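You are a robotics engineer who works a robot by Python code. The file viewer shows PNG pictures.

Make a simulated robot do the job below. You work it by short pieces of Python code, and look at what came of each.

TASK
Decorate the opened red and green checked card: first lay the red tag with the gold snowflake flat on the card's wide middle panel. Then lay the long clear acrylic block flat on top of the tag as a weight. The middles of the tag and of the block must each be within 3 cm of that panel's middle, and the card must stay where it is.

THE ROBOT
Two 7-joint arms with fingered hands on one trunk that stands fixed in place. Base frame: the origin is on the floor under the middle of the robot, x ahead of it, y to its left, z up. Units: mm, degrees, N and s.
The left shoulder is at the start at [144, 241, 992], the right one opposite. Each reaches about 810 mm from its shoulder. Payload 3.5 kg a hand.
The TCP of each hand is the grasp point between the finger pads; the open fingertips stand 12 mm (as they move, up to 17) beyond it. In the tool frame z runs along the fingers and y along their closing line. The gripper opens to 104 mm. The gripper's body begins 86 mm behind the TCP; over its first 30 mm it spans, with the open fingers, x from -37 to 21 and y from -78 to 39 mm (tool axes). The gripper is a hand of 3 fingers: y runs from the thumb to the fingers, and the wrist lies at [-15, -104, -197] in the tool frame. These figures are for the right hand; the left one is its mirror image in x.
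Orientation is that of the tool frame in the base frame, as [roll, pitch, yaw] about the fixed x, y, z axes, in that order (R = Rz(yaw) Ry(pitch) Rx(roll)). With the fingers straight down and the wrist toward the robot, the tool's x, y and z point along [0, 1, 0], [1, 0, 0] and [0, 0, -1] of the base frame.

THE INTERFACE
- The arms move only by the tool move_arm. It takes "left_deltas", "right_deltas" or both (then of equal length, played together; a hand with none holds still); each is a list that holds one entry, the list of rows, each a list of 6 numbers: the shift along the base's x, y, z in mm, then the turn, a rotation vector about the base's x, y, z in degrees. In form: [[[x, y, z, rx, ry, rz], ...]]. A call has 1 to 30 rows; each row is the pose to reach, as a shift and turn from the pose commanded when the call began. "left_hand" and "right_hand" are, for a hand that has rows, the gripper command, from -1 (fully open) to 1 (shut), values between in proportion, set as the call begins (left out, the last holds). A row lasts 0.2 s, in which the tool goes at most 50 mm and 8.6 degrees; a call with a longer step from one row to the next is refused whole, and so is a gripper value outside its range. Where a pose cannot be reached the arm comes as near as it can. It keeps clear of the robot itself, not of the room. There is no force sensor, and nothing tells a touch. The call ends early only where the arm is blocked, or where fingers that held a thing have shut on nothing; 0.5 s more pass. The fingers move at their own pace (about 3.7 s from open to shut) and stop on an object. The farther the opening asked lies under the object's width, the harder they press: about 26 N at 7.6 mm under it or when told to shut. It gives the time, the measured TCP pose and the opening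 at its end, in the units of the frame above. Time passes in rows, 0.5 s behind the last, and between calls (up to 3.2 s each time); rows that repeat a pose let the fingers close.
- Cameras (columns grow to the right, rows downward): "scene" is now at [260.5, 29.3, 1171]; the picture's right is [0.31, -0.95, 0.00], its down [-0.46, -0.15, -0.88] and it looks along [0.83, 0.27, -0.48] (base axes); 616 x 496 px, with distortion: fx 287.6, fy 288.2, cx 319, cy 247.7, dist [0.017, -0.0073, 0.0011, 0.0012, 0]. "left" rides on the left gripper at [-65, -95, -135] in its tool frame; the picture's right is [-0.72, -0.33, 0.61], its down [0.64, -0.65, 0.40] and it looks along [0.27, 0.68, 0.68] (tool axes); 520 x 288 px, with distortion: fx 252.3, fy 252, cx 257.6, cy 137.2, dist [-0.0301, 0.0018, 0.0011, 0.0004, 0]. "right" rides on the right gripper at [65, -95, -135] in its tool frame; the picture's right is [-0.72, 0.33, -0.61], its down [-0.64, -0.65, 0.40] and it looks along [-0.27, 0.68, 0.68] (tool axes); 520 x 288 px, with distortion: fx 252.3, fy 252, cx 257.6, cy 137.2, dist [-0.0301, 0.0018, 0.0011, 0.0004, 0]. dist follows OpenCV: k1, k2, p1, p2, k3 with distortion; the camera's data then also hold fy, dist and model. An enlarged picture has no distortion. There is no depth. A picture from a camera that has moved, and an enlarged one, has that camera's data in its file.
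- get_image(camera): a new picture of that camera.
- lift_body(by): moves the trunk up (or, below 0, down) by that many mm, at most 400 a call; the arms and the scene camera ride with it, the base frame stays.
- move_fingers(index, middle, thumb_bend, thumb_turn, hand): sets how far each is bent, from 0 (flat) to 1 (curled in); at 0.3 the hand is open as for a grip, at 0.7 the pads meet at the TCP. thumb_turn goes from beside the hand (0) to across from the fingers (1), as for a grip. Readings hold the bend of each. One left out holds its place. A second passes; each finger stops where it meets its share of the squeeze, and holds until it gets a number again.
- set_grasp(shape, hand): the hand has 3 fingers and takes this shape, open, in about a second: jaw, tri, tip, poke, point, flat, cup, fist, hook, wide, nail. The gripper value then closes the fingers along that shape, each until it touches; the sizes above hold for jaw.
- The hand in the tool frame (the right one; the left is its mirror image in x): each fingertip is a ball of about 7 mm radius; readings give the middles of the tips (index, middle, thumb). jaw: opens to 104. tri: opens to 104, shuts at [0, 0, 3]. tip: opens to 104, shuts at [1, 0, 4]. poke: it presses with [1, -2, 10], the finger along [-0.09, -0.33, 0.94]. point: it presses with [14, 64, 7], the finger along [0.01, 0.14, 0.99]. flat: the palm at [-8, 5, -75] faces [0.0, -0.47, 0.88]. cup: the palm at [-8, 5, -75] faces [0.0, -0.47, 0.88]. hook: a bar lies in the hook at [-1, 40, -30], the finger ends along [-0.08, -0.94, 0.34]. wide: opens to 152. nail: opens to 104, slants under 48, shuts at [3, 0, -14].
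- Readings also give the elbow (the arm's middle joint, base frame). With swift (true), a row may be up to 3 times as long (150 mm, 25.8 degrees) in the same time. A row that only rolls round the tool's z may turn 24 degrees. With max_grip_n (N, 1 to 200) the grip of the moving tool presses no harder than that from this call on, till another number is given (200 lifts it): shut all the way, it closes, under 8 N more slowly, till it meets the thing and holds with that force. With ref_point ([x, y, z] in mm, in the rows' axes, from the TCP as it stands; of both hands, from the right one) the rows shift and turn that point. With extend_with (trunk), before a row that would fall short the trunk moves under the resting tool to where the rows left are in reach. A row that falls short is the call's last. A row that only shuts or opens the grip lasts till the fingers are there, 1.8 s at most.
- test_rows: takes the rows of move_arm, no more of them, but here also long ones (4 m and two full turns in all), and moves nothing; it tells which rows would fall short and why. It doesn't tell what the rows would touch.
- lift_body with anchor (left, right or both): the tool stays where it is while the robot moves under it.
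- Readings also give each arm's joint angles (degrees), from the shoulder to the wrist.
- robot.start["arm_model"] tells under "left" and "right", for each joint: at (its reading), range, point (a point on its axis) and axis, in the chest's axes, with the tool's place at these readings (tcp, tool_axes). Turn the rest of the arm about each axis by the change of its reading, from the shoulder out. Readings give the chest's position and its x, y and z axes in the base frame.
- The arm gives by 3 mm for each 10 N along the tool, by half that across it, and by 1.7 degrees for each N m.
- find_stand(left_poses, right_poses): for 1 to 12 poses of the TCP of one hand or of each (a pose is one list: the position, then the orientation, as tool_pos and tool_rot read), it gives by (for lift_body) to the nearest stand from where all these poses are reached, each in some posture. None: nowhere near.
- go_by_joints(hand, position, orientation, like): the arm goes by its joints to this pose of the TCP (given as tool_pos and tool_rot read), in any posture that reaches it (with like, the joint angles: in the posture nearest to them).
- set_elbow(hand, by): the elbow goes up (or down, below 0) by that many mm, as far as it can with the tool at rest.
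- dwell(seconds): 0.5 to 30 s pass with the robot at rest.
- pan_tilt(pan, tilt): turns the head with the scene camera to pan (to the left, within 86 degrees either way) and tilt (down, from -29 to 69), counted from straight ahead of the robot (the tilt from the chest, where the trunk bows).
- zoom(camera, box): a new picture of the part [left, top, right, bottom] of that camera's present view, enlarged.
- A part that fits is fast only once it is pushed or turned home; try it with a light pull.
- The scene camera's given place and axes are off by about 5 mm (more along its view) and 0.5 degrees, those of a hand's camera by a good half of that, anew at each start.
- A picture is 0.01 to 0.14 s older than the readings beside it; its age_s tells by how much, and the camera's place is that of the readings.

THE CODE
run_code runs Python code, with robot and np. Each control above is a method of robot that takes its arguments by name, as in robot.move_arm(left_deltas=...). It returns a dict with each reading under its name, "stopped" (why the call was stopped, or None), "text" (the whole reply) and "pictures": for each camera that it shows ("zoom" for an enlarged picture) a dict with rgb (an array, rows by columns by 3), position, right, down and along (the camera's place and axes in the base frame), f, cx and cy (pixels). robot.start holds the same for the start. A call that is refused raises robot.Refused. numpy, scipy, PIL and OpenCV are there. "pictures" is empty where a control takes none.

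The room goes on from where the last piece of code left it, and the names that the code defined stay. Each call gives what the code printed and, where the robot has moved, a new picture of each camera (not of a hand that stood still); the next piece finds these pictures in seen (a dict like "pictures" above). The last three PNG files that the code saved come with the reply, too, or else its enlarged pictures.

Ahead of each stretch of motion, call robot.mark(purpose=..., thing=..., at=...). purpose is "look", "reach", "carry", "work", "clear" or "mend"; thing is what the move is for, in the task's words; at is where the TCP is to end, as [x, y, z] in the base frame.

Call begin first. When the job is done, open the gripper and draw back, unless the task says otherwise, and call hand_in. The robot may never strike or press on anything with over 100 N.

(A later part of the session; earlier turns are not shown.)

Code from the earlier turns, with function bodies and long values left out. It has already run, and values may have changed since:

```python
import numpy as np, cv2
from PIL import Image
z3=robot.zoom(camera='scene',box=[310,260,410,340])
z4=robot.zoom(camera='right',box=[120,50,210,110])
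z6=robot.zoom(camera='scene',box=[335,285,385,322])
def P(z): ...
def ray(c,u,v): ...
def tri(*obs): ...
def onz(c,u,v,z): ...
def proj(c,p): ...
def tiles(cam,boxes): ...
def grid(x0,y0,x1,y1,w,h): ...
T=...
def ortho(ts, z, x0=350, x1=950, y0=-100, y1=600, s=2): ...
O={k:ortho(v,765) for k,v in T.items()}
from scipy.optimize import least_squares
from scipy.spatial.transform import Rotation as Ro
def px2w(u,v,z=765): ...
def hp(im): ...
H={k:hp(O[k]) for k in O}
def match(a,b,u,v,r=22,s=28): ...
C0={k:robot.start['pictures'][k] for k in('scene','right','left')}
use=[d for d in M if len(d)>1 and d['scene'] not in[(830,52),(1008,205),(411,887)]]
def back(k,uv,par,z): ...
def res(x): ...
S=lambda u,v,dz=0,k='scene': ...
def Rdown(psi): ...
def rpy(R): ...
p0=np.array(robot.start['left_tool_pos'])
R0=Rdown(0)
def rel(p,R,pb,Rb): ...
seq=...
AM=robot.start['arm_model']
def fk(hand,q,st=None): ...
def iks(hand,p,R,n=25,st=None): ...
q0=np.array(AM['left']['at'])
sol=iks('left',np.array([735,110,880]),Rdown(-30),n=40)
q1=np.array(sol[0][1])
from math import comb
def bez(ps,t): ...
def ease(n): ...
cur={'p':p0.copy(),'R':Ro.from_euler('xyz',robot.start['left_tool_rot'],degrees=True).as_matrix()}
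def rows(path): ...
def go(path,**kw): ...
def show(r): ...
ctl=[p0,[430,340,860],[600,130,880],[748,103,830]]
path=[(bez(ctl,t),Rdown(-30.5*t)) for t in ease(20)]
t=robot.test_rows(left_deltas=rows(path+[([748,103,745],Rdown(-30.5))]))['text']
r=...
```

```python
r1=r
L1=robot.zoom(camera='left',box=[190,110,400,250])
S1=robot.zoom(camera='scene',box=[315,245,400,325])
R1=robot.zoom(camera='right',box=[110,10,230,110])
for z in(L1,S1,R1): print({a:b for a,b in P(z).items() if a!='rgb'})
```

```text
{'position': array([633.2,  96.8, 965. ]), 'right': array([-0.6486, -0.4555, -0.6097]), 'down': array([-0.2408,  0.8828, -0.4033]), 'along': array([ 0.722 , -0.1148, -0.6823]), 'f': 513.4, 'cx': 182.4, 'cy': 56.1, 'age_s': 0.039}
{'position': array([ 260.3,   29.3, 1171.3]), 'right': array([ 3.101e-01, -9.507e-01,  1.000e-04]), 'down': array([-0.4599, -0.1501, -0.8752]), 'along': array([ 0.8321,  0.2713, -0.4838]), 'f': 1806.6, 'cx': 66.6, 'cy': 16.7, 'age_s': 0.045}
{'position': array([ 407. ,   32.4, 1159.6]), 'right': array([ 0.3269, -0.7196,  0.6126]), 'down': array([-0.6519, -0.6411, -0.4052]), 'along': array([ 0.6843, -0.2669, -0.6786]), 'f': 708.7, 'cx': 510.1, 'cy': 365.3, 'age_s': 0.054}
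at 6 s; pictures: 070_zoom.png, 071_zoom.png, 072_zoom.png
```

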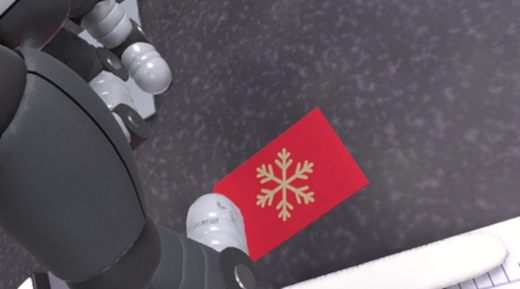

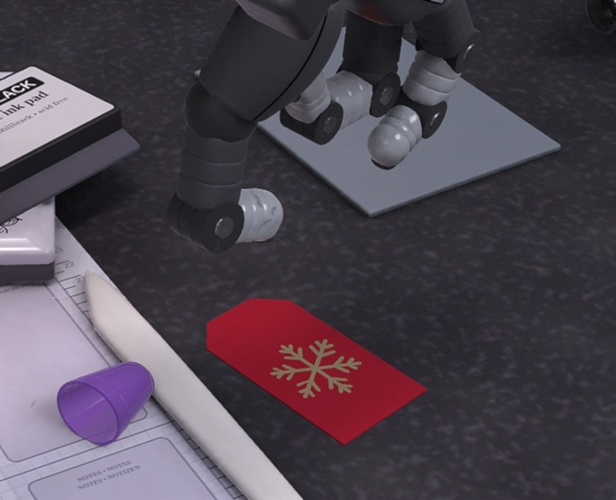

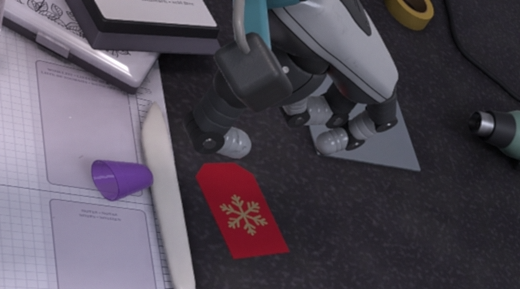

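```python
T['left2']=tiles('left',grid(230,90,519,287,130,72))
O['left2']=ortho(T['left2'],765);H['left2']=hp(O['left2']);C0['left2']=P(L1)
Image.fromarray(np.hstack([O['scene'][250:760,780:1250],O['left2'][250:760,780:1250]])).resize((1410,765)).save('cmp.png')
S2=robot.zoom(camera='scene',box=[332,255,382,295]);R2=robot.zoom(camera='right',box=[135,30,205,72])
Image.fromarray(P(S2)['rgb']).resize((1232,1000),Image.BICUBIC).save('s2.png');Image.fromarray(P(R2)['rgb']).resize((1040,578),Image.BICUBIC).save('r2.png')
M2=[]
for u,v in[(1000,403),(1036,468),(1075,403),(1140,662),(1100,480),(1160,420),(1120,330),(1200,540),(1230,380),(1180,260),(1100,560),(1060,610),(1270,480),(1270,250)]:
    d={'scene':(u,v)}
    for k in('right','left2'):
        m=match(H['scene'],H[k],u,v,r=26)
        if m and m[2]>0.55: d[k]=m[:2]
    M2.append(d);print((u,v),{k:np.round(np.array(d[k])-[u,v],1) for k in d if k!='scene'})
```

```text
(1000, 403) {'right': array([-2.4, 11.1]), 'left2': array([-3.1, -6.2])}
(1036, 468) {'right': array([-2.7,  9.7])}
(1075, 403) {'right': array([-3.6, 10.1]), 'left2': array([-6.5, -7.2])}
(1140, 662) {'right': array([-4. ,  6.9])}
(1100, 480) {'right': array([-3.7,  8.3]), 'left2': array([ -7.2, -11.4])}
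(1160, 420) {'left2': array([-9.7, -9.5])}
(1120, 330) {'left2': array([-8.6, -5.3])}
(1200, 540) {'right': array([-5.3,  6.8]), 'left2': array([-11. , -14.5])}
(1230, 380) {'right': array([-6.1,  8.5])}
(1180, 260) {'right': array([-6. , 11.1]), 'left2': array([-11.3,  -3.6])}
(1100, 560) {'right': array([-4.1,  7.5])}
(1060, 610) {'right': array([-2.4,  9.3]), 'left2': array([ -4.4, -10.7])}
(1270, 480) {'right': array([-6.4,  7. ])}
(1270, 250) {'right': array([-7.5, 10.4])}
at 6 s; pictures: cmp.png, s2.png, r2.png
```

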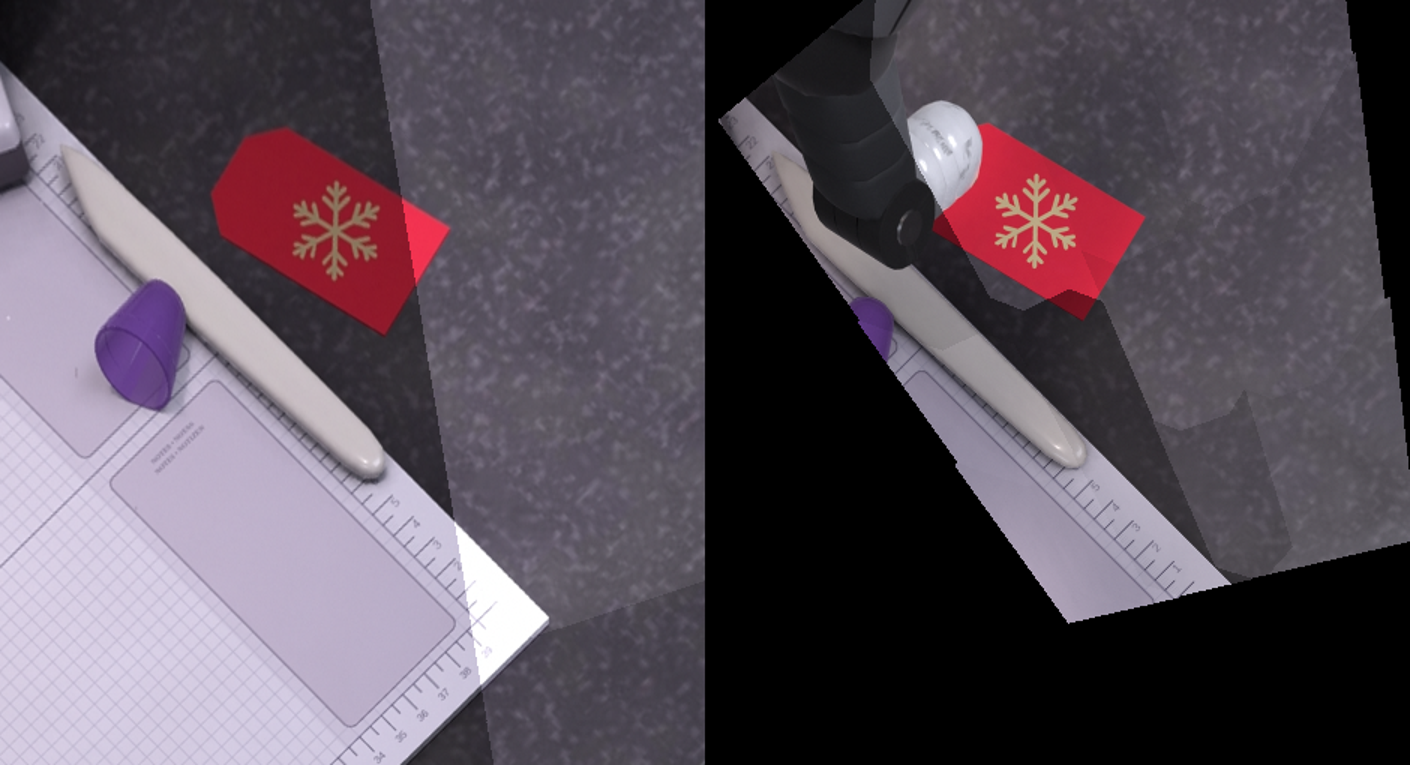

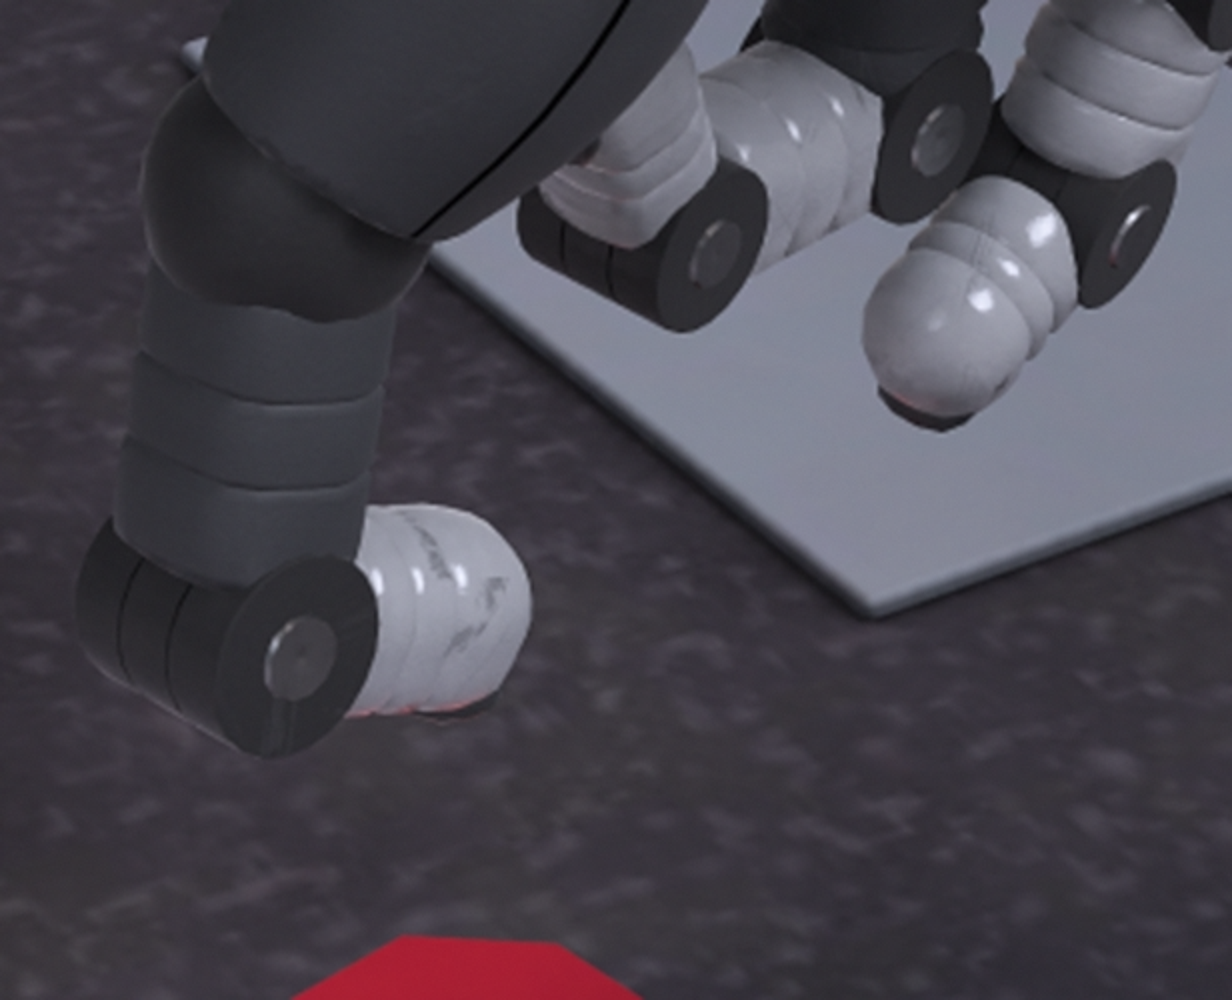

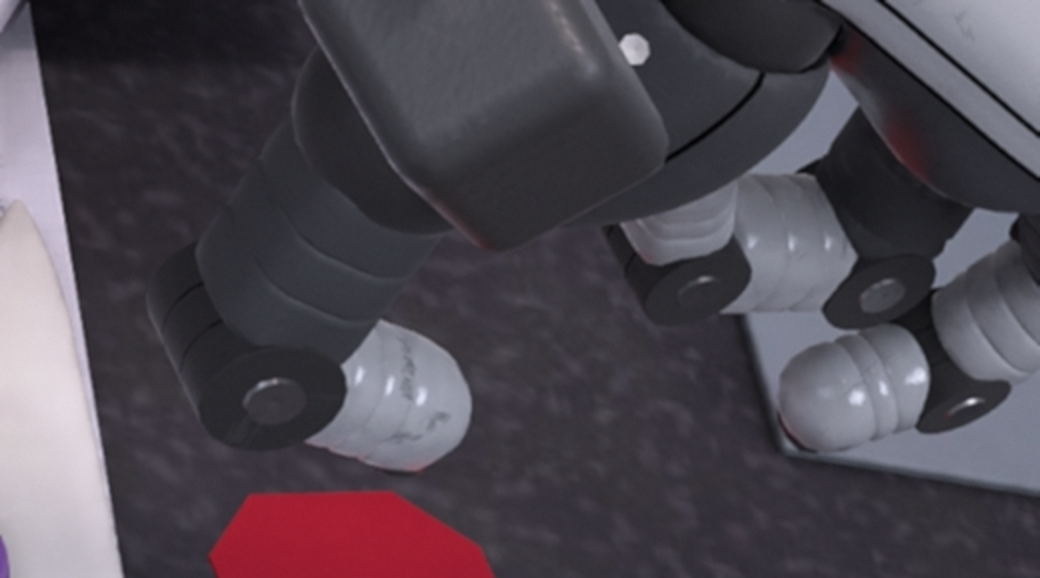

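```python
def axes(c): c=P(c);return np.stack([c['right'],c['down'],c['along']],1)
def lpar(pl,c):
    Q=axes(c)@axes(C0['left']).T;return np.r_[Q@pl[:3],Q@pl[3:]]
def fix(c,p):
    c=dict(P(c));Q=Ro.from_rotvec(np.radians(p[3:]))
    c['position']=c['position']+p[:3]
    for k in('right','down','along'): c[k]=Q.apply(c[k])
    return c
def tool(r): return np.array(r['left_tool_pos']),Ro.from_euler('xyz',r['left_tool_rot'],degrees=True).as_matrix()
tp,tR=tool(r1);tips=[tp+tR@np.array(f) for f in r1['left_fingertips']]
ontable=lambda uv:(uv[0]-uv[1])>500
use2=use+[d for d in M2 if len(d)>1]
def res2(x):
    z=x[0];par={'scene':x[1:7],'right':x[7:13],'left':x[13:19]};par['left2']=lpar(par['left'],C0['left2'])+x[20:26];r=[]
    for d in use2:
        zz=z if ontable(d['scene']) else z+x[19]
        p=back('scene',d['scene'],par['scene'],zz)
        for k in d:
            if k!='scene': r+=list((back(k,d[k],par[k],zz)-p)[:2]/0.4)
    for c,k,uv,i in[(S2,'scene',(474,165),0),(S2,'scene',(219,302),2),(R2,'right',(415,199),0),(R2,'right',(206,205),2),(L1,'left2',(153,76),0)]:
        o,d=ray(fix(c,par[k]),*uv);r+=list(np.cross(d,tips[i]-o)/1.2)
    r+=list(par['scene'][:3]/4)+list(par['scene'][3:]/0.4)+[(x[19]-1)/1]+list(x[20:23]/0.5)+list(x[23:26]/0.1)
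    for k in('right','left'): r+=list(par[k][:3]/2.2)+list(par[k][3:]/0.25)
    return np.array(r)
s=least_squares(res2,np.r_[765,np.zeros(25)])
np.set_printoptions(suppress=True,linewidth=150)
print(s.x.round(2),s.cost,len(s.fun));print(np.sqrt(np.diag(np.linalg.inv(s.jac.T@s.jac))).round(2));print(s.fun[-40:].round(1))
ZT=s.x[0];par={'scene':s.x[1:7],'right':s.x[7:13],'left':s.x[13:19]};par['left2']=lpar(par['left'],C0['left2'])+s.x[20:26]
Sc=lambda c:fix(c,par['scene']);Rc=lambda c:fix(c,par['right']);Lc=lambda c:fix(c,lpar(par['left'],c))
tag=np.array([onz(Sc(z6),*p,ZT+0.7) for p in[(351,404),(514,295),(244,122),(167,118),(81,167),(80,215)]]);print(tag)
print([onz(Lc(L1),*p,ZT+.7) for p in[(369,182),(318,107)]])
print('w',np.linalg.norm(tag[0]-tag[1]),np.linalg.norm(tag[2]-tag[5]),'dir',np.degrees(np.arctan2(*(tag[5]-tag[0]+tag[2]-tag[1])[1::-1])))
m=cv2.moments(tag[:,:2].astype(np.float32));print('centroid',m['m10']/m['m00'],m['m01']/m['m00'])
for n,a,b in[('thumb knuckle',(150,329),(137,200)),('index knuckle',(565,117),(483,204))]:
    p,e=tri((Sc(S2),*a),(Rc(R2),*b));print(n,(tR.T@(p-tp)).round(1),e)
# nail edge on plane tool x=-1.5
for n,uv in[('index nail',(458,212)),('thumb nail',(240,355))]:
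    o,d=ray(Sc(S2),*uv);o=tR.T@(o-tp);d=tR.T@d
    for xx in(-1.5,-5): print(n,(o+d*(xx-o[0])/d[0]).round(1))
print('folder',[S(*p,4) for p in[(903,424),(940,462),(980,502)]],'cap',tri((Sc(z3),78,315),(Rc(z4),22,107)),tri((Sc(z3),128,290),(Rc(z4),95,99)))
```

```text
[757.34   2.24   3.92  -3.74  -0.51  -0.06   0.23   2.75   1.08   3.01  -0.19  -0.07   0.02  -2.23  -0.34   2.71  -0.03   0.02  -0.04   2.44  -0.1
   0.07   0.01   0.02   0.     0.01] 16.551680449813713 152
[1.42 1.05 1.07 1.08 0.07 0.08 0.11 1.23 1.05 1.17 0.11 0.12 0.11 1.07 1.12 1.16 0.09 0.08 0.08 0.34 0.48 0.47 0.47 0.09 0.09 0.08]
[-0.  -0.3 -0.1  0.3 -0.5  0.3 -0.2  0.1 -0.2  1.1 -0.2  1.1 -0.6 -0.1 -0.6  0.6  1.  -0.9 -1.3 -0.2  0.6  1.4 -0.2  0.1  0.   0.2  0.   0.1  1.3
  0.5  1.4 -0.8 -0.3  0.1 -1.  -0.2  1.2 -0.1  0.1 -0.2]
[[719.8  84.3 758. ]
 [756.2  62.6 758. ]
 [788.4 117.2 758. ]
 [785.  131.  758. ]
 [765.8 142.6 758. ]
 [752.6 139.4 758. ]]
[array([720.3,  84.2, 758. ]), array([756. ,  62.5, 758. ])]
w 42.377470429462946 42.12457714921299 dir 59.35219547179172
centroid 756.1526214905799 104.14933894598911
thumb knuckle [ -5.3 -51.5 -19.4] [0.0, 0.0]
index knuckle [ -5.3  49.2 -17. ] [0.0, 0.0]
index nail [-1.5 27.7 -5. ]
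index nail [-5.  22.9 -8.8]
thumb nail [ -1.5 -25.4  -0.2]
thumb nail [ -5.  -29.6  -4.1]
folder [array([739.5, 150.5, 761.3]), array([720.7, 132. , 761.3]), array([701. , 112. , 761.3])] cap (array([691.5, 163.6, 773.6]), [0.1, 0.1]) (array([729.4, 157.3, 755.5]), [0.2, 0.2])
at 6 s; pictures: none, as the robot has not moved
```

```python
F1=robot.zoom(camera='scene',box=[322,298,368,336]);F2=robot.zoom(camera='left',box=[355,210,440,258]);F3=robot.zoom(camera='left',box=[245,195,375,287])
for n,z in(('f1',F1),('f2',F2),('f3',F3)):
    im=Image.fromarray(P(z)['rgb']);im.resize((im.width*2,im.height*2),Image.BICUBIC).save(n+'.png')
```

```text
at 6 s; pictures: f1.png, f2.png, f3.png
```

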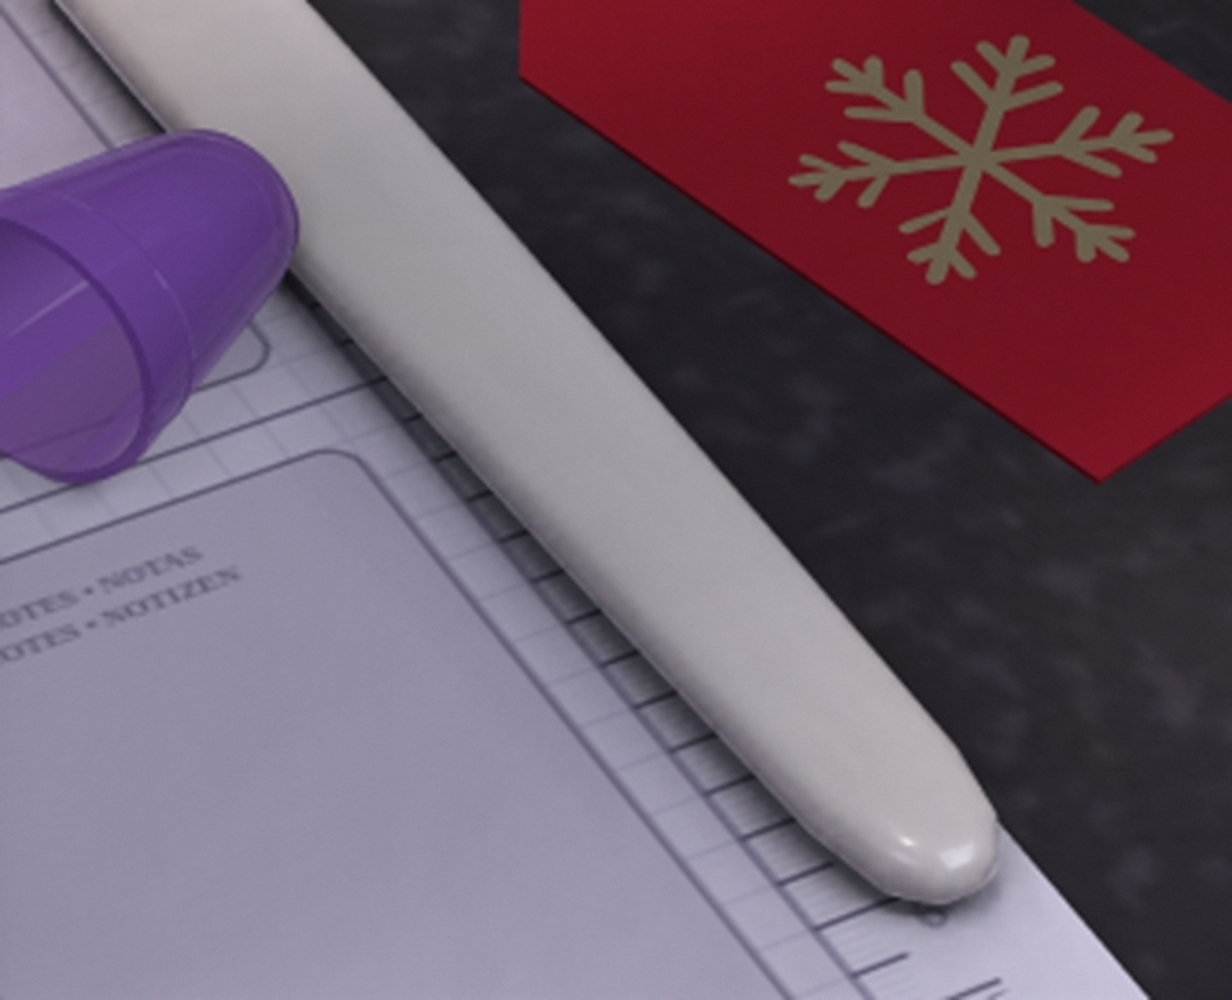

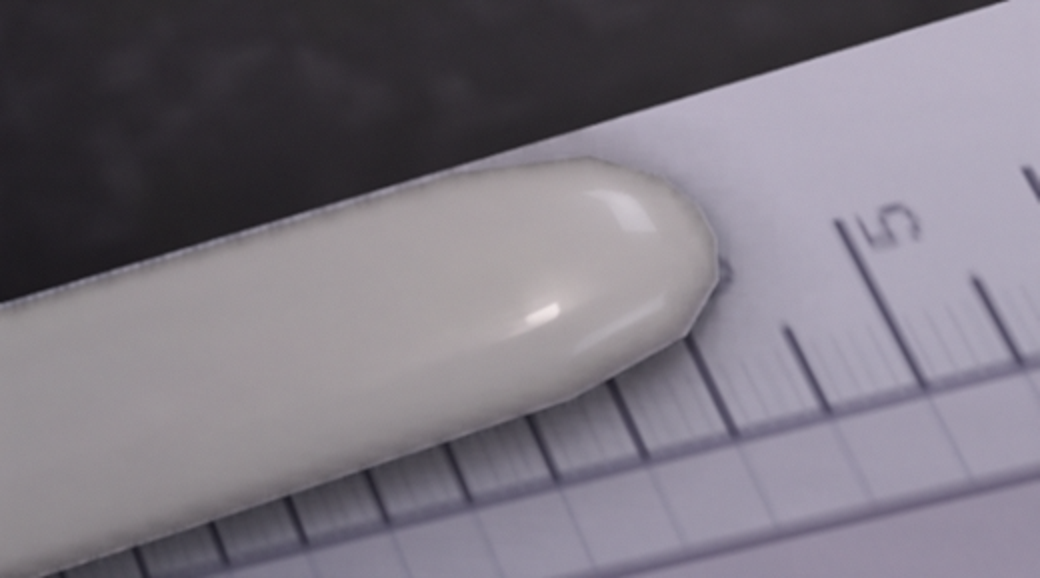

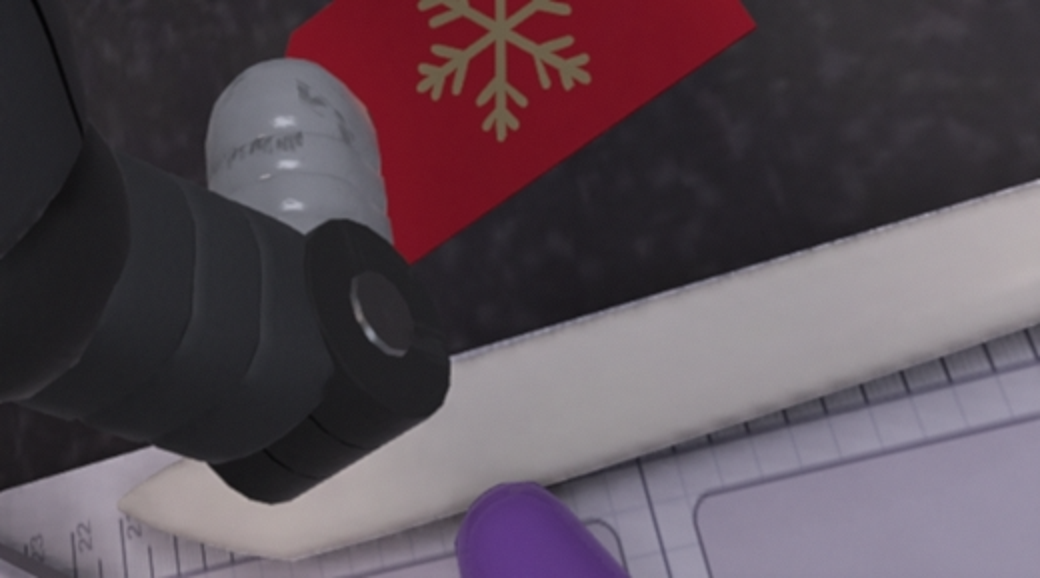

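```python
cen=np.array([756.2,104.1,0]);Rg=Rdown(-30.6);ex,ey=Rg[:,0],Rg[:,1]
def fwd(k,p):
    o=np.array(C0[k]['position']);d=Ro.from_rotvec(np.radians(par[k][3:])).inv().apply(p-o-par[k][:3]);q=o+d*(765-o[2])/d[2]
    return (600-q[1])*2,(950-q[0])*2
for xx in(-25,-15,-5,5):
  print('x',xx)
  for k in('left','scene','right','left2'):
    g=cv2.cvtColor(O[k],cv2.COLOR_RGB2GRAY).astype(np.float32)
    ys=np.arange(-28,-58,-0.1);v=np.array([cv2.getRectSubPix(g,(1,1),fwd(k,cen+ex*xx+ey*y+[0,0,763]))[0,0] for y in ys])
    dv=np.convolve(np.gradient(v),np.ones(7),'same');y=ys[np.argmax(dv)]
    p=cen+ex*xx+ey*y+[0,0,763];o=C0[k]['position']+par[k][:3]
    n=np.array([np.cos(np.radians(-44)),np.sin(np.radians(-44)),0])
    print('  ',k,round(y,1),'cot',round((p-o)@n/(o[2]-p[2]),3))
E=robot.zoom(camera='scene',box=[365,345,395,369]);E2=robot.zoom(camera='right',box=[130,140,170,162])
```

```text
x -25
   left -48.8 cot 1.139
   scene -48.9 cot 0.653
   right -49.1 cot 0.395
   left2 -48.8 cot 0.215
x -15
   left -46.1 cot 1.139
   scene -46.5 cot 0.653
   right -46.7 cot 0.395
   left2 -46.2 cot 0.216
x -5
   left -43.7 cot 1.139
   scene -44.0 cot 0.653
   right -44.1 cot 0.396
   left2 -43.6 cot 0.217
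x 5
   left -41.3 cot 1.139
   scene -41.4 cot 0.654
   right -41.7 cot 0.396
   left2 -41.0 cot 0.218
at 6 s; pictures: 090_zoom.png, 091_zoom.png
```

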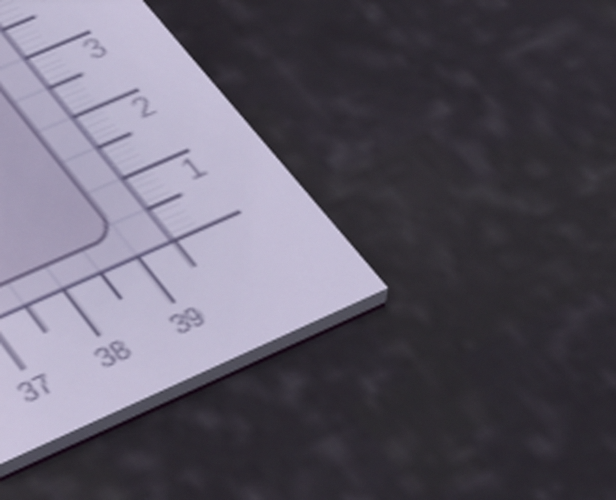

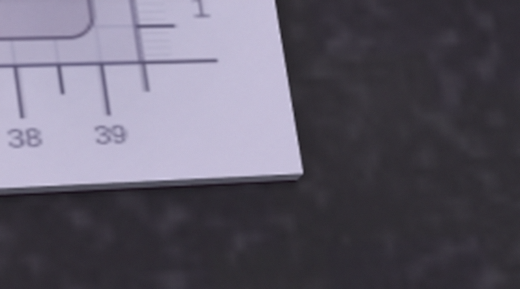

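```python
robot.mark(purpose='reach',thing='red tag with the gold snowflake',at=[712,119,770])
r=robot.move_fingers(index=0.36,hand='left');show(r)
a=robot.zoom(camera='scene',box=[315,245,400,325]);b=robot.zoom(camera='right',box=[110,10,230,110])
print([S(*p,12) for p in[(870,492),(845,480),(888,520)]],[S(*p,12,'left') for p in[(870,503),(846,500),(885,522)]],[S(*p,12,'right') for p in[(870,513),(846,500),(888,533)]])
```

```text
stopped None
clock: 7.5
left_tool_pos: [746.1, 103.4, 829.6]
left_tool_rot: [-179.7, 0.1, 59.6]
left_width: 45.8
left_shape: fingers
left_bend: [0.58, 0.93, 0.39, 1.0]
left_fingertips: [[-4.5, 26.7, -0.8], [8.5, -4.8, -46.6], [-1.3, -32.1, -14.3]]
left_joint angles: [94.4, 14.7, -47.6, 62.2, 53.6, -77.2, 3.7]
left_elbow: [433.4, 297.1, 930.3]
trunk travel left (down, up): [-94.0, 661.0]
chest position: [125.3, -0.2, 999.8]
chest axes: [[0.9376, 0.0, -0.3477], [0.0, 1.0, 0.0], [0.3477, 0.0, 0.9376]]
head pan, tilt: [18.1, 28.9]
[array([696.5, 164.2, 769.3]), array([702.2, 176.4, 769.3]), array([682.9, 155.3, 769.3])] [array([694.3, 164.9, 769.3]), array([695.8, 176.9, 769.3]), array([684.9, 157.5, 769.3])] [array([695.7, 164.4, 769.3]), array([702.1, 176.3, 769.3]), array([685.7, 155.4, 769.3])]
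at 8 s; pictures: scene, left, 093_zoom.png, 094_zoom.png
```

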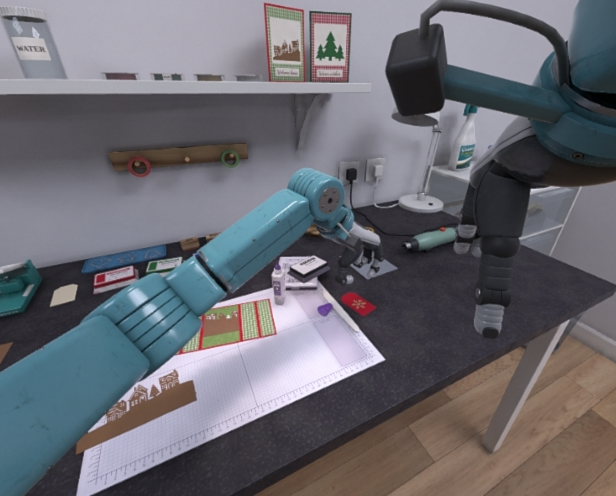

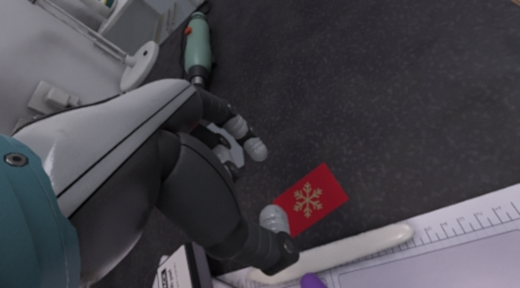

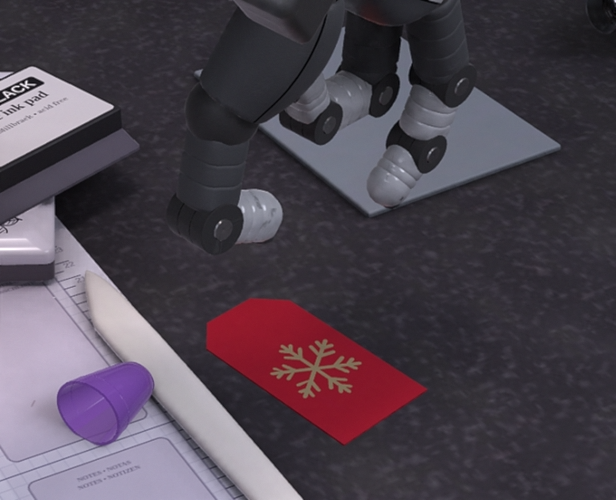

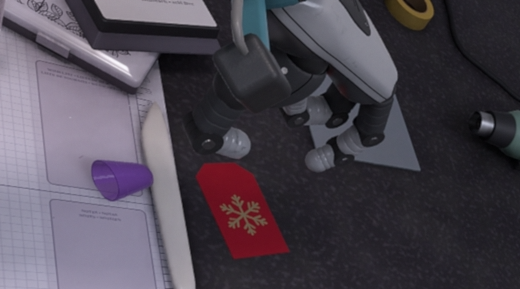

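```python
g=robot.get_image(camera='left');print(g.keys());print(g['text'])
S3=robot.zoom(camera='scene',box=[352,258,384,284]);R3=robot.zoom(camera='right',box=[170,42,215,72]);L3=robot.zoom(camera='left',box=[205,110,305,166])
```

```text
dict_keys(['stopped', 'text', 'taken', 'pictures'])
taken
at 8 s; pictures: 097_zoom.png, 098_zoom.png, 099_zoom.png
```

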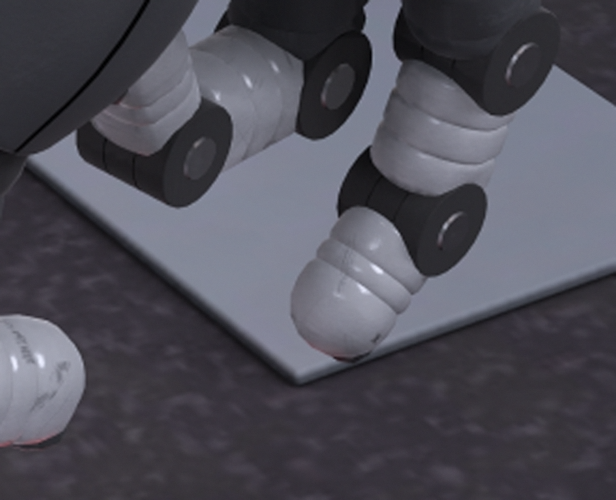

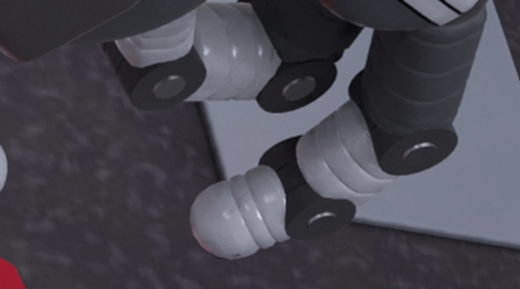

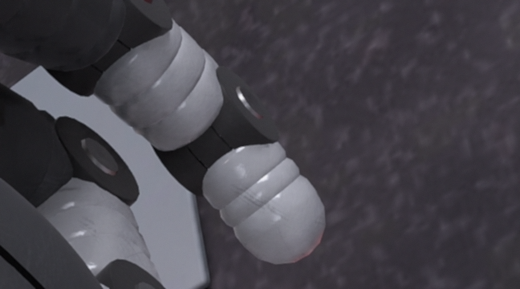

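```python
tp,tR=tool(r)
for n,a,b,c in[('tip',(341,309),(229,220),(283,221)),('dip',(453,230),(320,218),(248,100)),('pip',(522,62),(420,151),None)]:
    ob=[(Sc(S3),*a),(Rc(R3),*b)]+([(Lc(L3),*c)] if c else [])
    p,e=tri(*ob);print(n,(tR.T@(p-tp)).round(1),e)
print('radius',50/P(S3)['f']*((tp+tR@np.array([-4.5,26.7,-.8])-P(S3)['position'])@P(S3)['along']))
```

```text
tip [-3.8 29.7  2. ] [0.2, 0.6, 0.5]
dip [-13.   39.7 -11.5] [0.2, 0.3, 0.2]
pip [-14.1  49.1 -34.3] [0.2, 0.2]
radius 6.817152999224753
at 8 s; pictures: none, as the robot has not moved
```

```python
def line(p,psi,n,e=True):
    a=cur['p'].copy();Ra=cur['R'];Rb=Rdown(psi) if np.isscalar(psi) else psi
    w=Ro.from_matrix(Rb@Ra.T).as_rotvec()
    return [(a+(np.array(p)-a)*t,Ro.from_rotvec(w*t).as_matrix()@Ra) for t in (ease(n) if e else np.arange(1,n+1)/n)]
r=go(line([722,108,790],-22,6))
S3=robot.zoom(camera='scene',box=[315,265,385,325]);L3=robot.zoom(camera='left',box=[190,90,330,190])
```

```text
stopped None
clock: 9.3
left_tool_pos: [720.9, 109.0, 789.7]
left_tool_rot: [-180.0, 0.0, 67.9]
left_width: 70.0
left_shape: fingers
left_bend: [0.36, 0.93, 0.39, 1.0]
left_fingertips: [[-5.5, 52.5, 4.5], [8.5, -4.8, -46.6], [-1.3, -32.1, -14.3]]
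left_joint angles: [86.5, 19.2, -49.0, 76.2, 45.8, -78.1, 18.6]
left_elbow: [419.6, 320.5, 892.2]
left joints allow a turn about the tool's z of: [60.0, -90.0]
trunk travel left (down, up): [-94.0, 661.0]
chest position: [125.3, -0.2, 999.8]
chest axes: [[0.9376, 0.0, -0.3477], [0.0, 1.0, 0.0], [0.3477, 0.0, 0.9376]]
head pan, tilt: [18.1, 28.9]
at 9 s; pictures: scene, left, 101_zoom.png, 102_zoom.png
```

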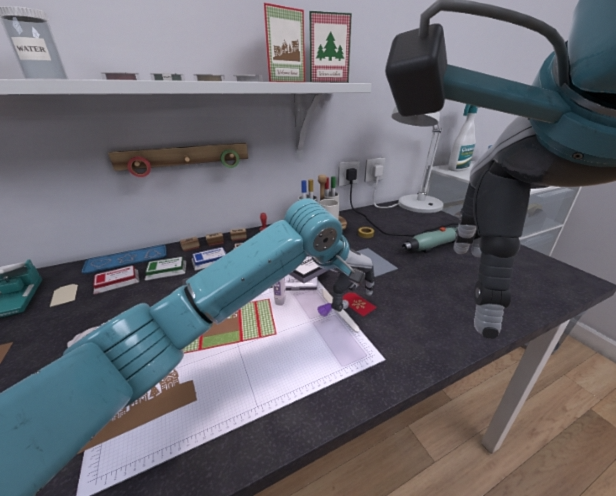

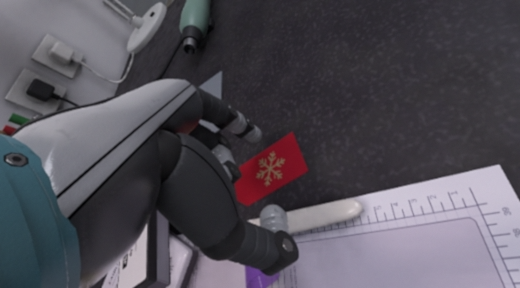

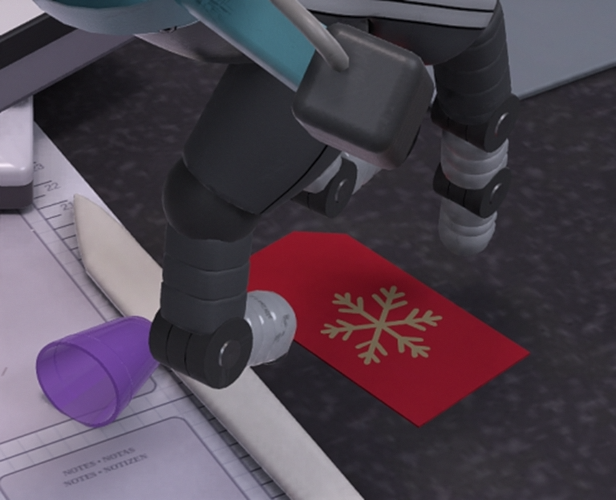

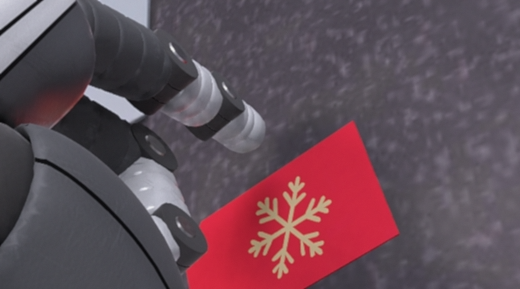

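```python
print([onz(Lc(L3),*p,ZT+.8) for p in[(399,233),(353,120)]])
r=go(line([714.5,117.5,767.5],-22,5))
S3=robot.zoom(camera='scene',box=[315,265,385,325]);L3=robot.zoom(camera='left',box=[190,90,330,190])
```

```text
[array([719.2,  84.7, 758.1]), array([755.2,  62.9, 758.1])]
stopped None
clock: 10.8
left_tool_pos: [713.7, 118.8, 768.9]
left_tool_rot: [179.6, 0.2, 67.9]
left_width: 71.9
left_shape: fingers
left_bend: [0.35, 0.93, 0.39, 1.0]
left_fingertips: [[-5.1, 53.0, 3.2], [8.5, -4.8, -46.6], [-1.3, -32.1, -14.3]]
left_joint angles: [83.0, 21.6, -48.9, 79.3, 45.0, -76.2, 18.9]
left_elbow: [409.5, 331.1, 876.9]
left joints allow a turn about the tool's z of: [60.0, -100.0]
trunk travel left (down, up): [-94.0, 661.0]
chest position: [125.1, -0.2, 999.8]
chest axes: [[0.9377, 0.0, -0.3475], [0.0, 1.0, 0.0], [0.3475, 0.0, 0.9377]]
head pan, tilt: [18.1, 28.9]
at 11 s; pictures: scene, left, 105_zoom.png, 106_zoom.png
```

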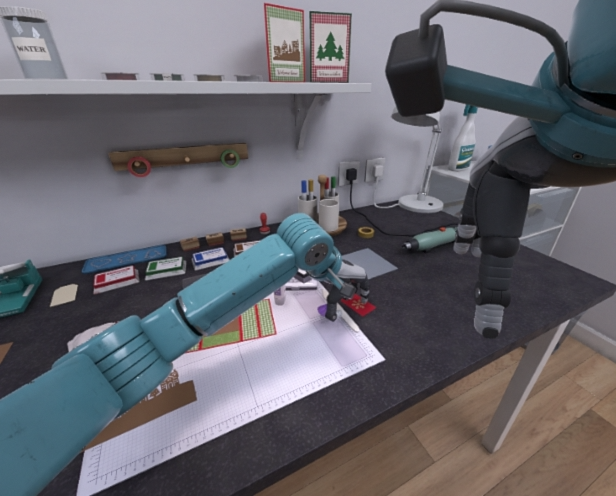

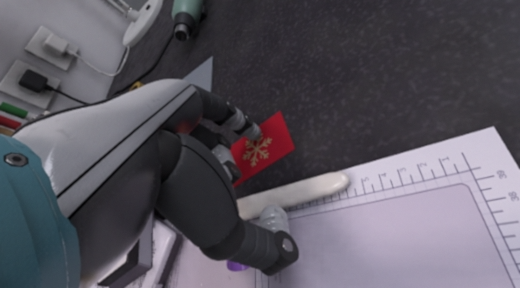

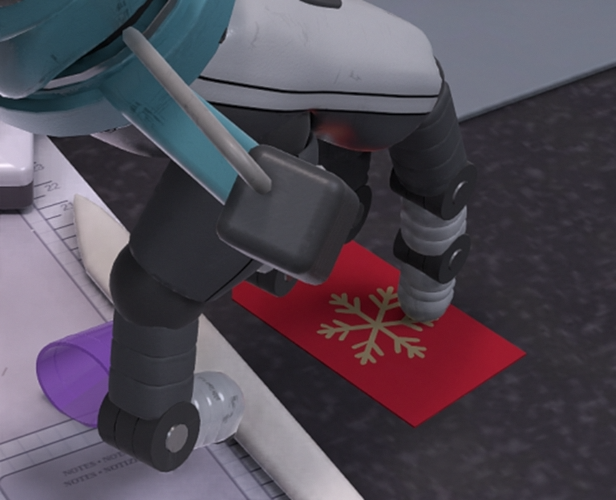

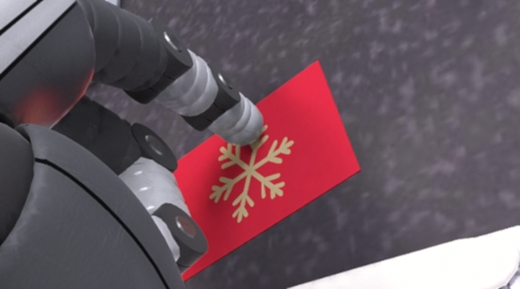

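```python
tp,tR=tool(r);print('tip',tp+tR@np.array(r['left_fingertips'][0]))
robot.mark(purpose='work',thing='red tag with the gold snowflake',at=[724.5,89.5,767.5])
path=line([724.5,89.5,767.5],-22,7)+[(np.array([724.5,89.5,772]),Rdown(-22)),(np.array([726,89,778]),Rdown(-22))]
r=go(path)
L3=robot.zoom(camera='left',box=[190,90,330,190]);S3=robot.zoom(camera='scene',box=[335,265,405,325])
```

```text
tip [760.90307095  94.1177754  766.08790434]
stopped None
clock: 13.2
left_tool_pos: [724.1, 89.8, 777.9]
left_tool_rot: [179.9, 0.1, 67.7]
left_width: 69.1
left_shape: fingers
left_bend: [0.36, 0.93, 0.39, 1.0]
left_fingertips: [[-8.1, 50.5, 4.6], [8.5, -4.8, -46.6], [-1.3, -32.1, -14.3]]
left_joint angles: [86.0, 16.2, -49.8, 73.5, 43.7, -76.5, 19.0]
left_elbow: [421.7, 303.1, 887.8]
left joints allow a turn about the tool's z of: [50.0, -90.0]
trunk travel left (down, up): [-94.0, 661.0]
chest position: [125.3, -0.2, 999.7]
chest axes: [[0.9376, 0.0, -0.3477], [0.0, 1.0, 0.0], [0.3477, 0.0, 0.9376]]
head pan, tilt: [18.1, 28.9]
at 13 s; pictures: scene, left, 109_zoom.png, 110_zoom.png
```

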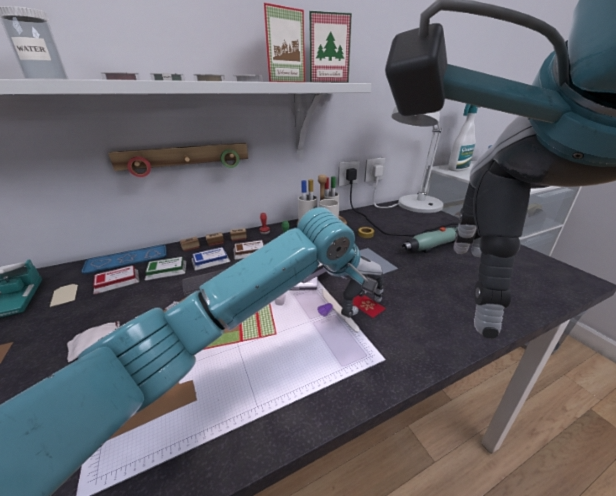

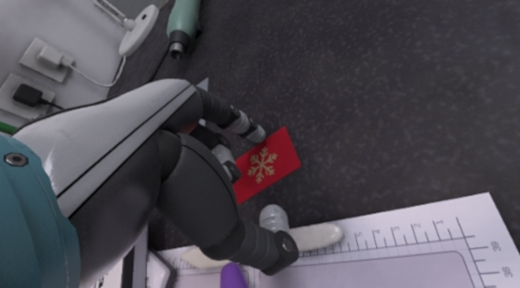

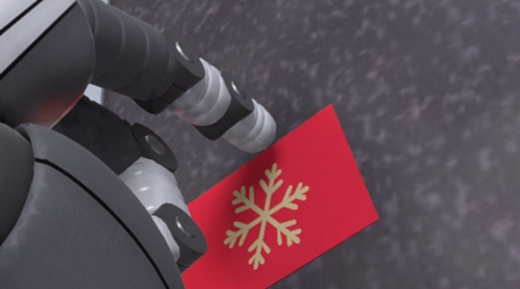

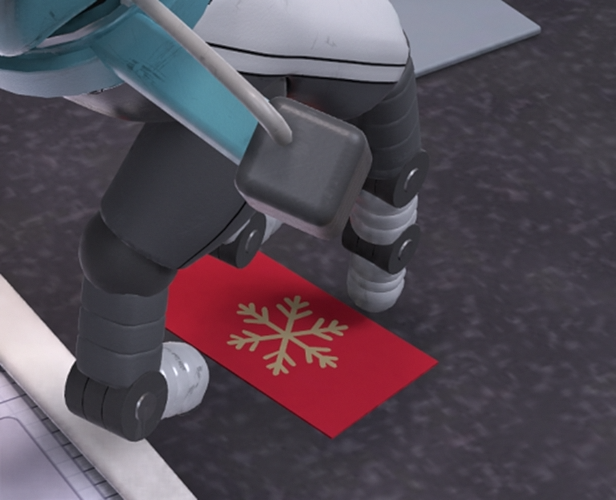

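```python
ZT=758.2
A,B,C=[onz(Lc(L3),*p,ZT+.8) for p in[(379,218),(331,103),(272,287)]];print(A,B,C)
print([onz(Sc(S3),*p,ZT+.8) for p in[(333,436),(438,361),(166,327)]])
d=(B-A)[:2];w=np.linalg.norm(d);psi=np.degrees(np.arctan2(d[1],d[0]));psi2=np.degrees(np.arctan2(*(C-A)[1::-1]))-90
psi=(psi+psi2)/2;Rg=Rdown(psi);cen=(A+B)/2+Rg[:,0]*35.7;print(w,psi,psi2,cen)
robot.mark(purpose='reach',thing='red tag with the gold snowflake',at=[float(cen[0]),float(cen[1]),753])
tgt=cen+Rg[:,0]*1.4+Rg[:,1]*0.6+np.array([1.5,-0.6,0]);tgt[2]=777
r=go(line(tgt,psi,7),left_hand=0.077)
L3=robot.zoom(camera='left',box=[190,120,370,240]);S3=robot.zoom(camera='scene',box=[335,275,395,325])
```

```text
[721.7  64.8 759. ] [758.4  43.7 759. ] [739.2  96.8 759. ]
[array([721.5,  64.9, 759. ]), array([757.6,  43.9, 759. ]), array([748.1, 112.4, 759. ])]
42.33320209953406 -29.28455752348154 -28.673146489435 [757.5125619  85.3875807 759.       ]
stopped None
clock: 15.2
left_tool_pos: [759.6, 84.7, 777.3]
left_tool_rot: [-179.8, 0.0, 60.6]
left_width: 49.0
left_shape: nail
left_bend: [0.6, 0.93, 0.39, 1.0]
left_fingertips: [[-0.3, 31.3, -13.5], [9.4, -3.2, -47.3], [-1.8, -30.3, -13.8]]
left_joint angles: [90.9, 10.5, -48.7, 55.5, 49.8, -70.1, 2.6]
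left_elbow: [432.9, 274.1, 909.8]
left joints allow a turn about the tool's z of: [30.0, -70.0]
trunk travel left (down, up): [-94.0, 661.0]
chest position: [125.3, -0.3, 999.8]
chest axes: [[0.9376, 0.0, -0.3477], [0.0, 1.0, 0.0001], [0.3477, -0.0001, 0.9376]]
head pan, tilt: [18.1, 28.9]
at 15 s; pictures: scene, left, 113_zoom.png, 114_zoom.png
```

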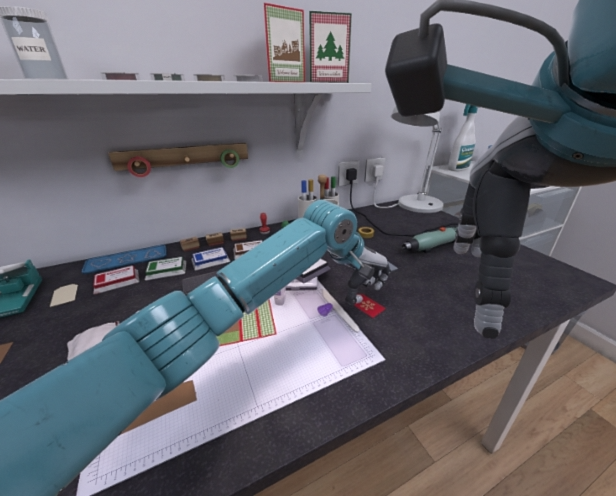

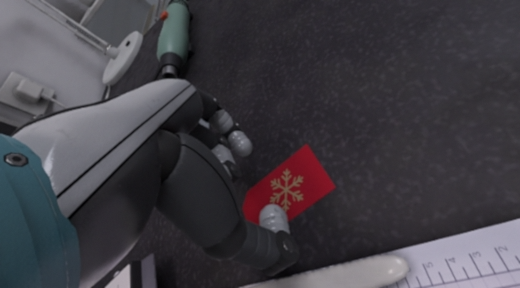

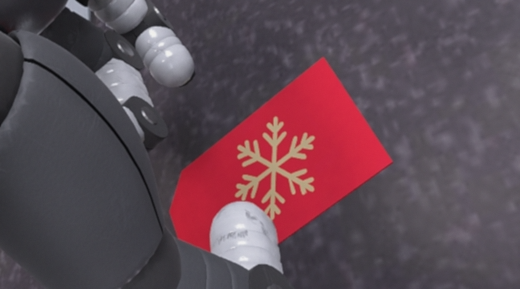

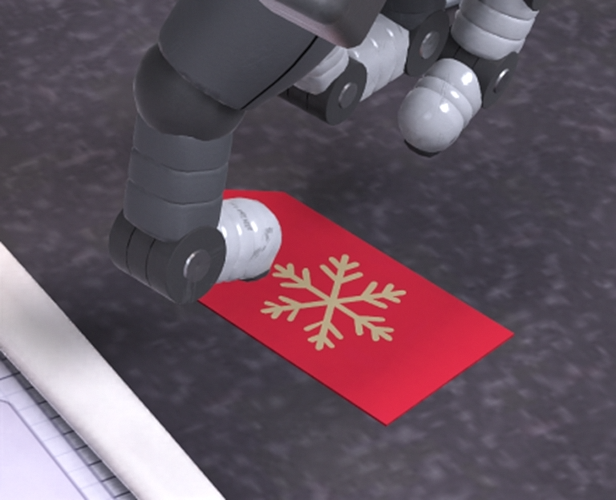

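```python
A2,B2=[onz(Lc(L3),*p,ZT+.8) for p in[(393,161),(324,57)]];cen2=(A2+B2)/2+Rg[:,0]*35.7;print(A2,B2,cen2)
tp,tR=tool(r);ft=np.array(r['left_fingertips']);mid=tp+tR@((ft[0]+ft[2])/2);print(mid)
tgt=cur['p']+((cen+cen2)/2-mid);tgt[2]=751.8
r=go(line(tgt,psi,6))
L3=robot.zoom(camera='left',box=[190,120,370,240]);S3=robot.zoom(camera='scene',box=[342,280,394,322]);R3=robot.zoom(camera='right',box=[135,62,215,112])
```

```text
[720.6  65.8 759. ] [756.5  44.8 759. ] [756.0125619  86.4375807 759.       ]
[759.56166638  83.51638483 790.94817151]
stopped None
clock: 16.9
left_tool_pos: [755.8, 88.3, 754.1]
left_tool_rot: [180.0, -0.1, 60.8]
left_width: 48.0
left_shape: nail
left_bend: [0.6, 0.93, 0.39, 1.0]
left_fingertips: [[-1.1, 31.5, -14.0], [9.4, -3.2, -47.3], [-1.8, -30.3, -13.8]]
left_joint angles: [88.0, 11.4, -48.9, 56.9, 48.9, -68.0, 2.6]
left_elbow: [428.5, 277.9, 894.8]
left joints allow a turn about the tool's z of: [30.0, -80.0]
trunk travel left (down, up): [-94.0, 661.0]
chest position: [124.9, -0.2, 999.9]
chest axes: [[0.9378, 0.0, -0.3472], [0.0, 1.0, 0.0], [0.3472, 0.0, 0.9378]]
head pan, tilt: [18.1, 28.9]
at 17 s; pictures: scene, left, 117_zoom.png, 118_zoom.png, 119_zoom.png
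```

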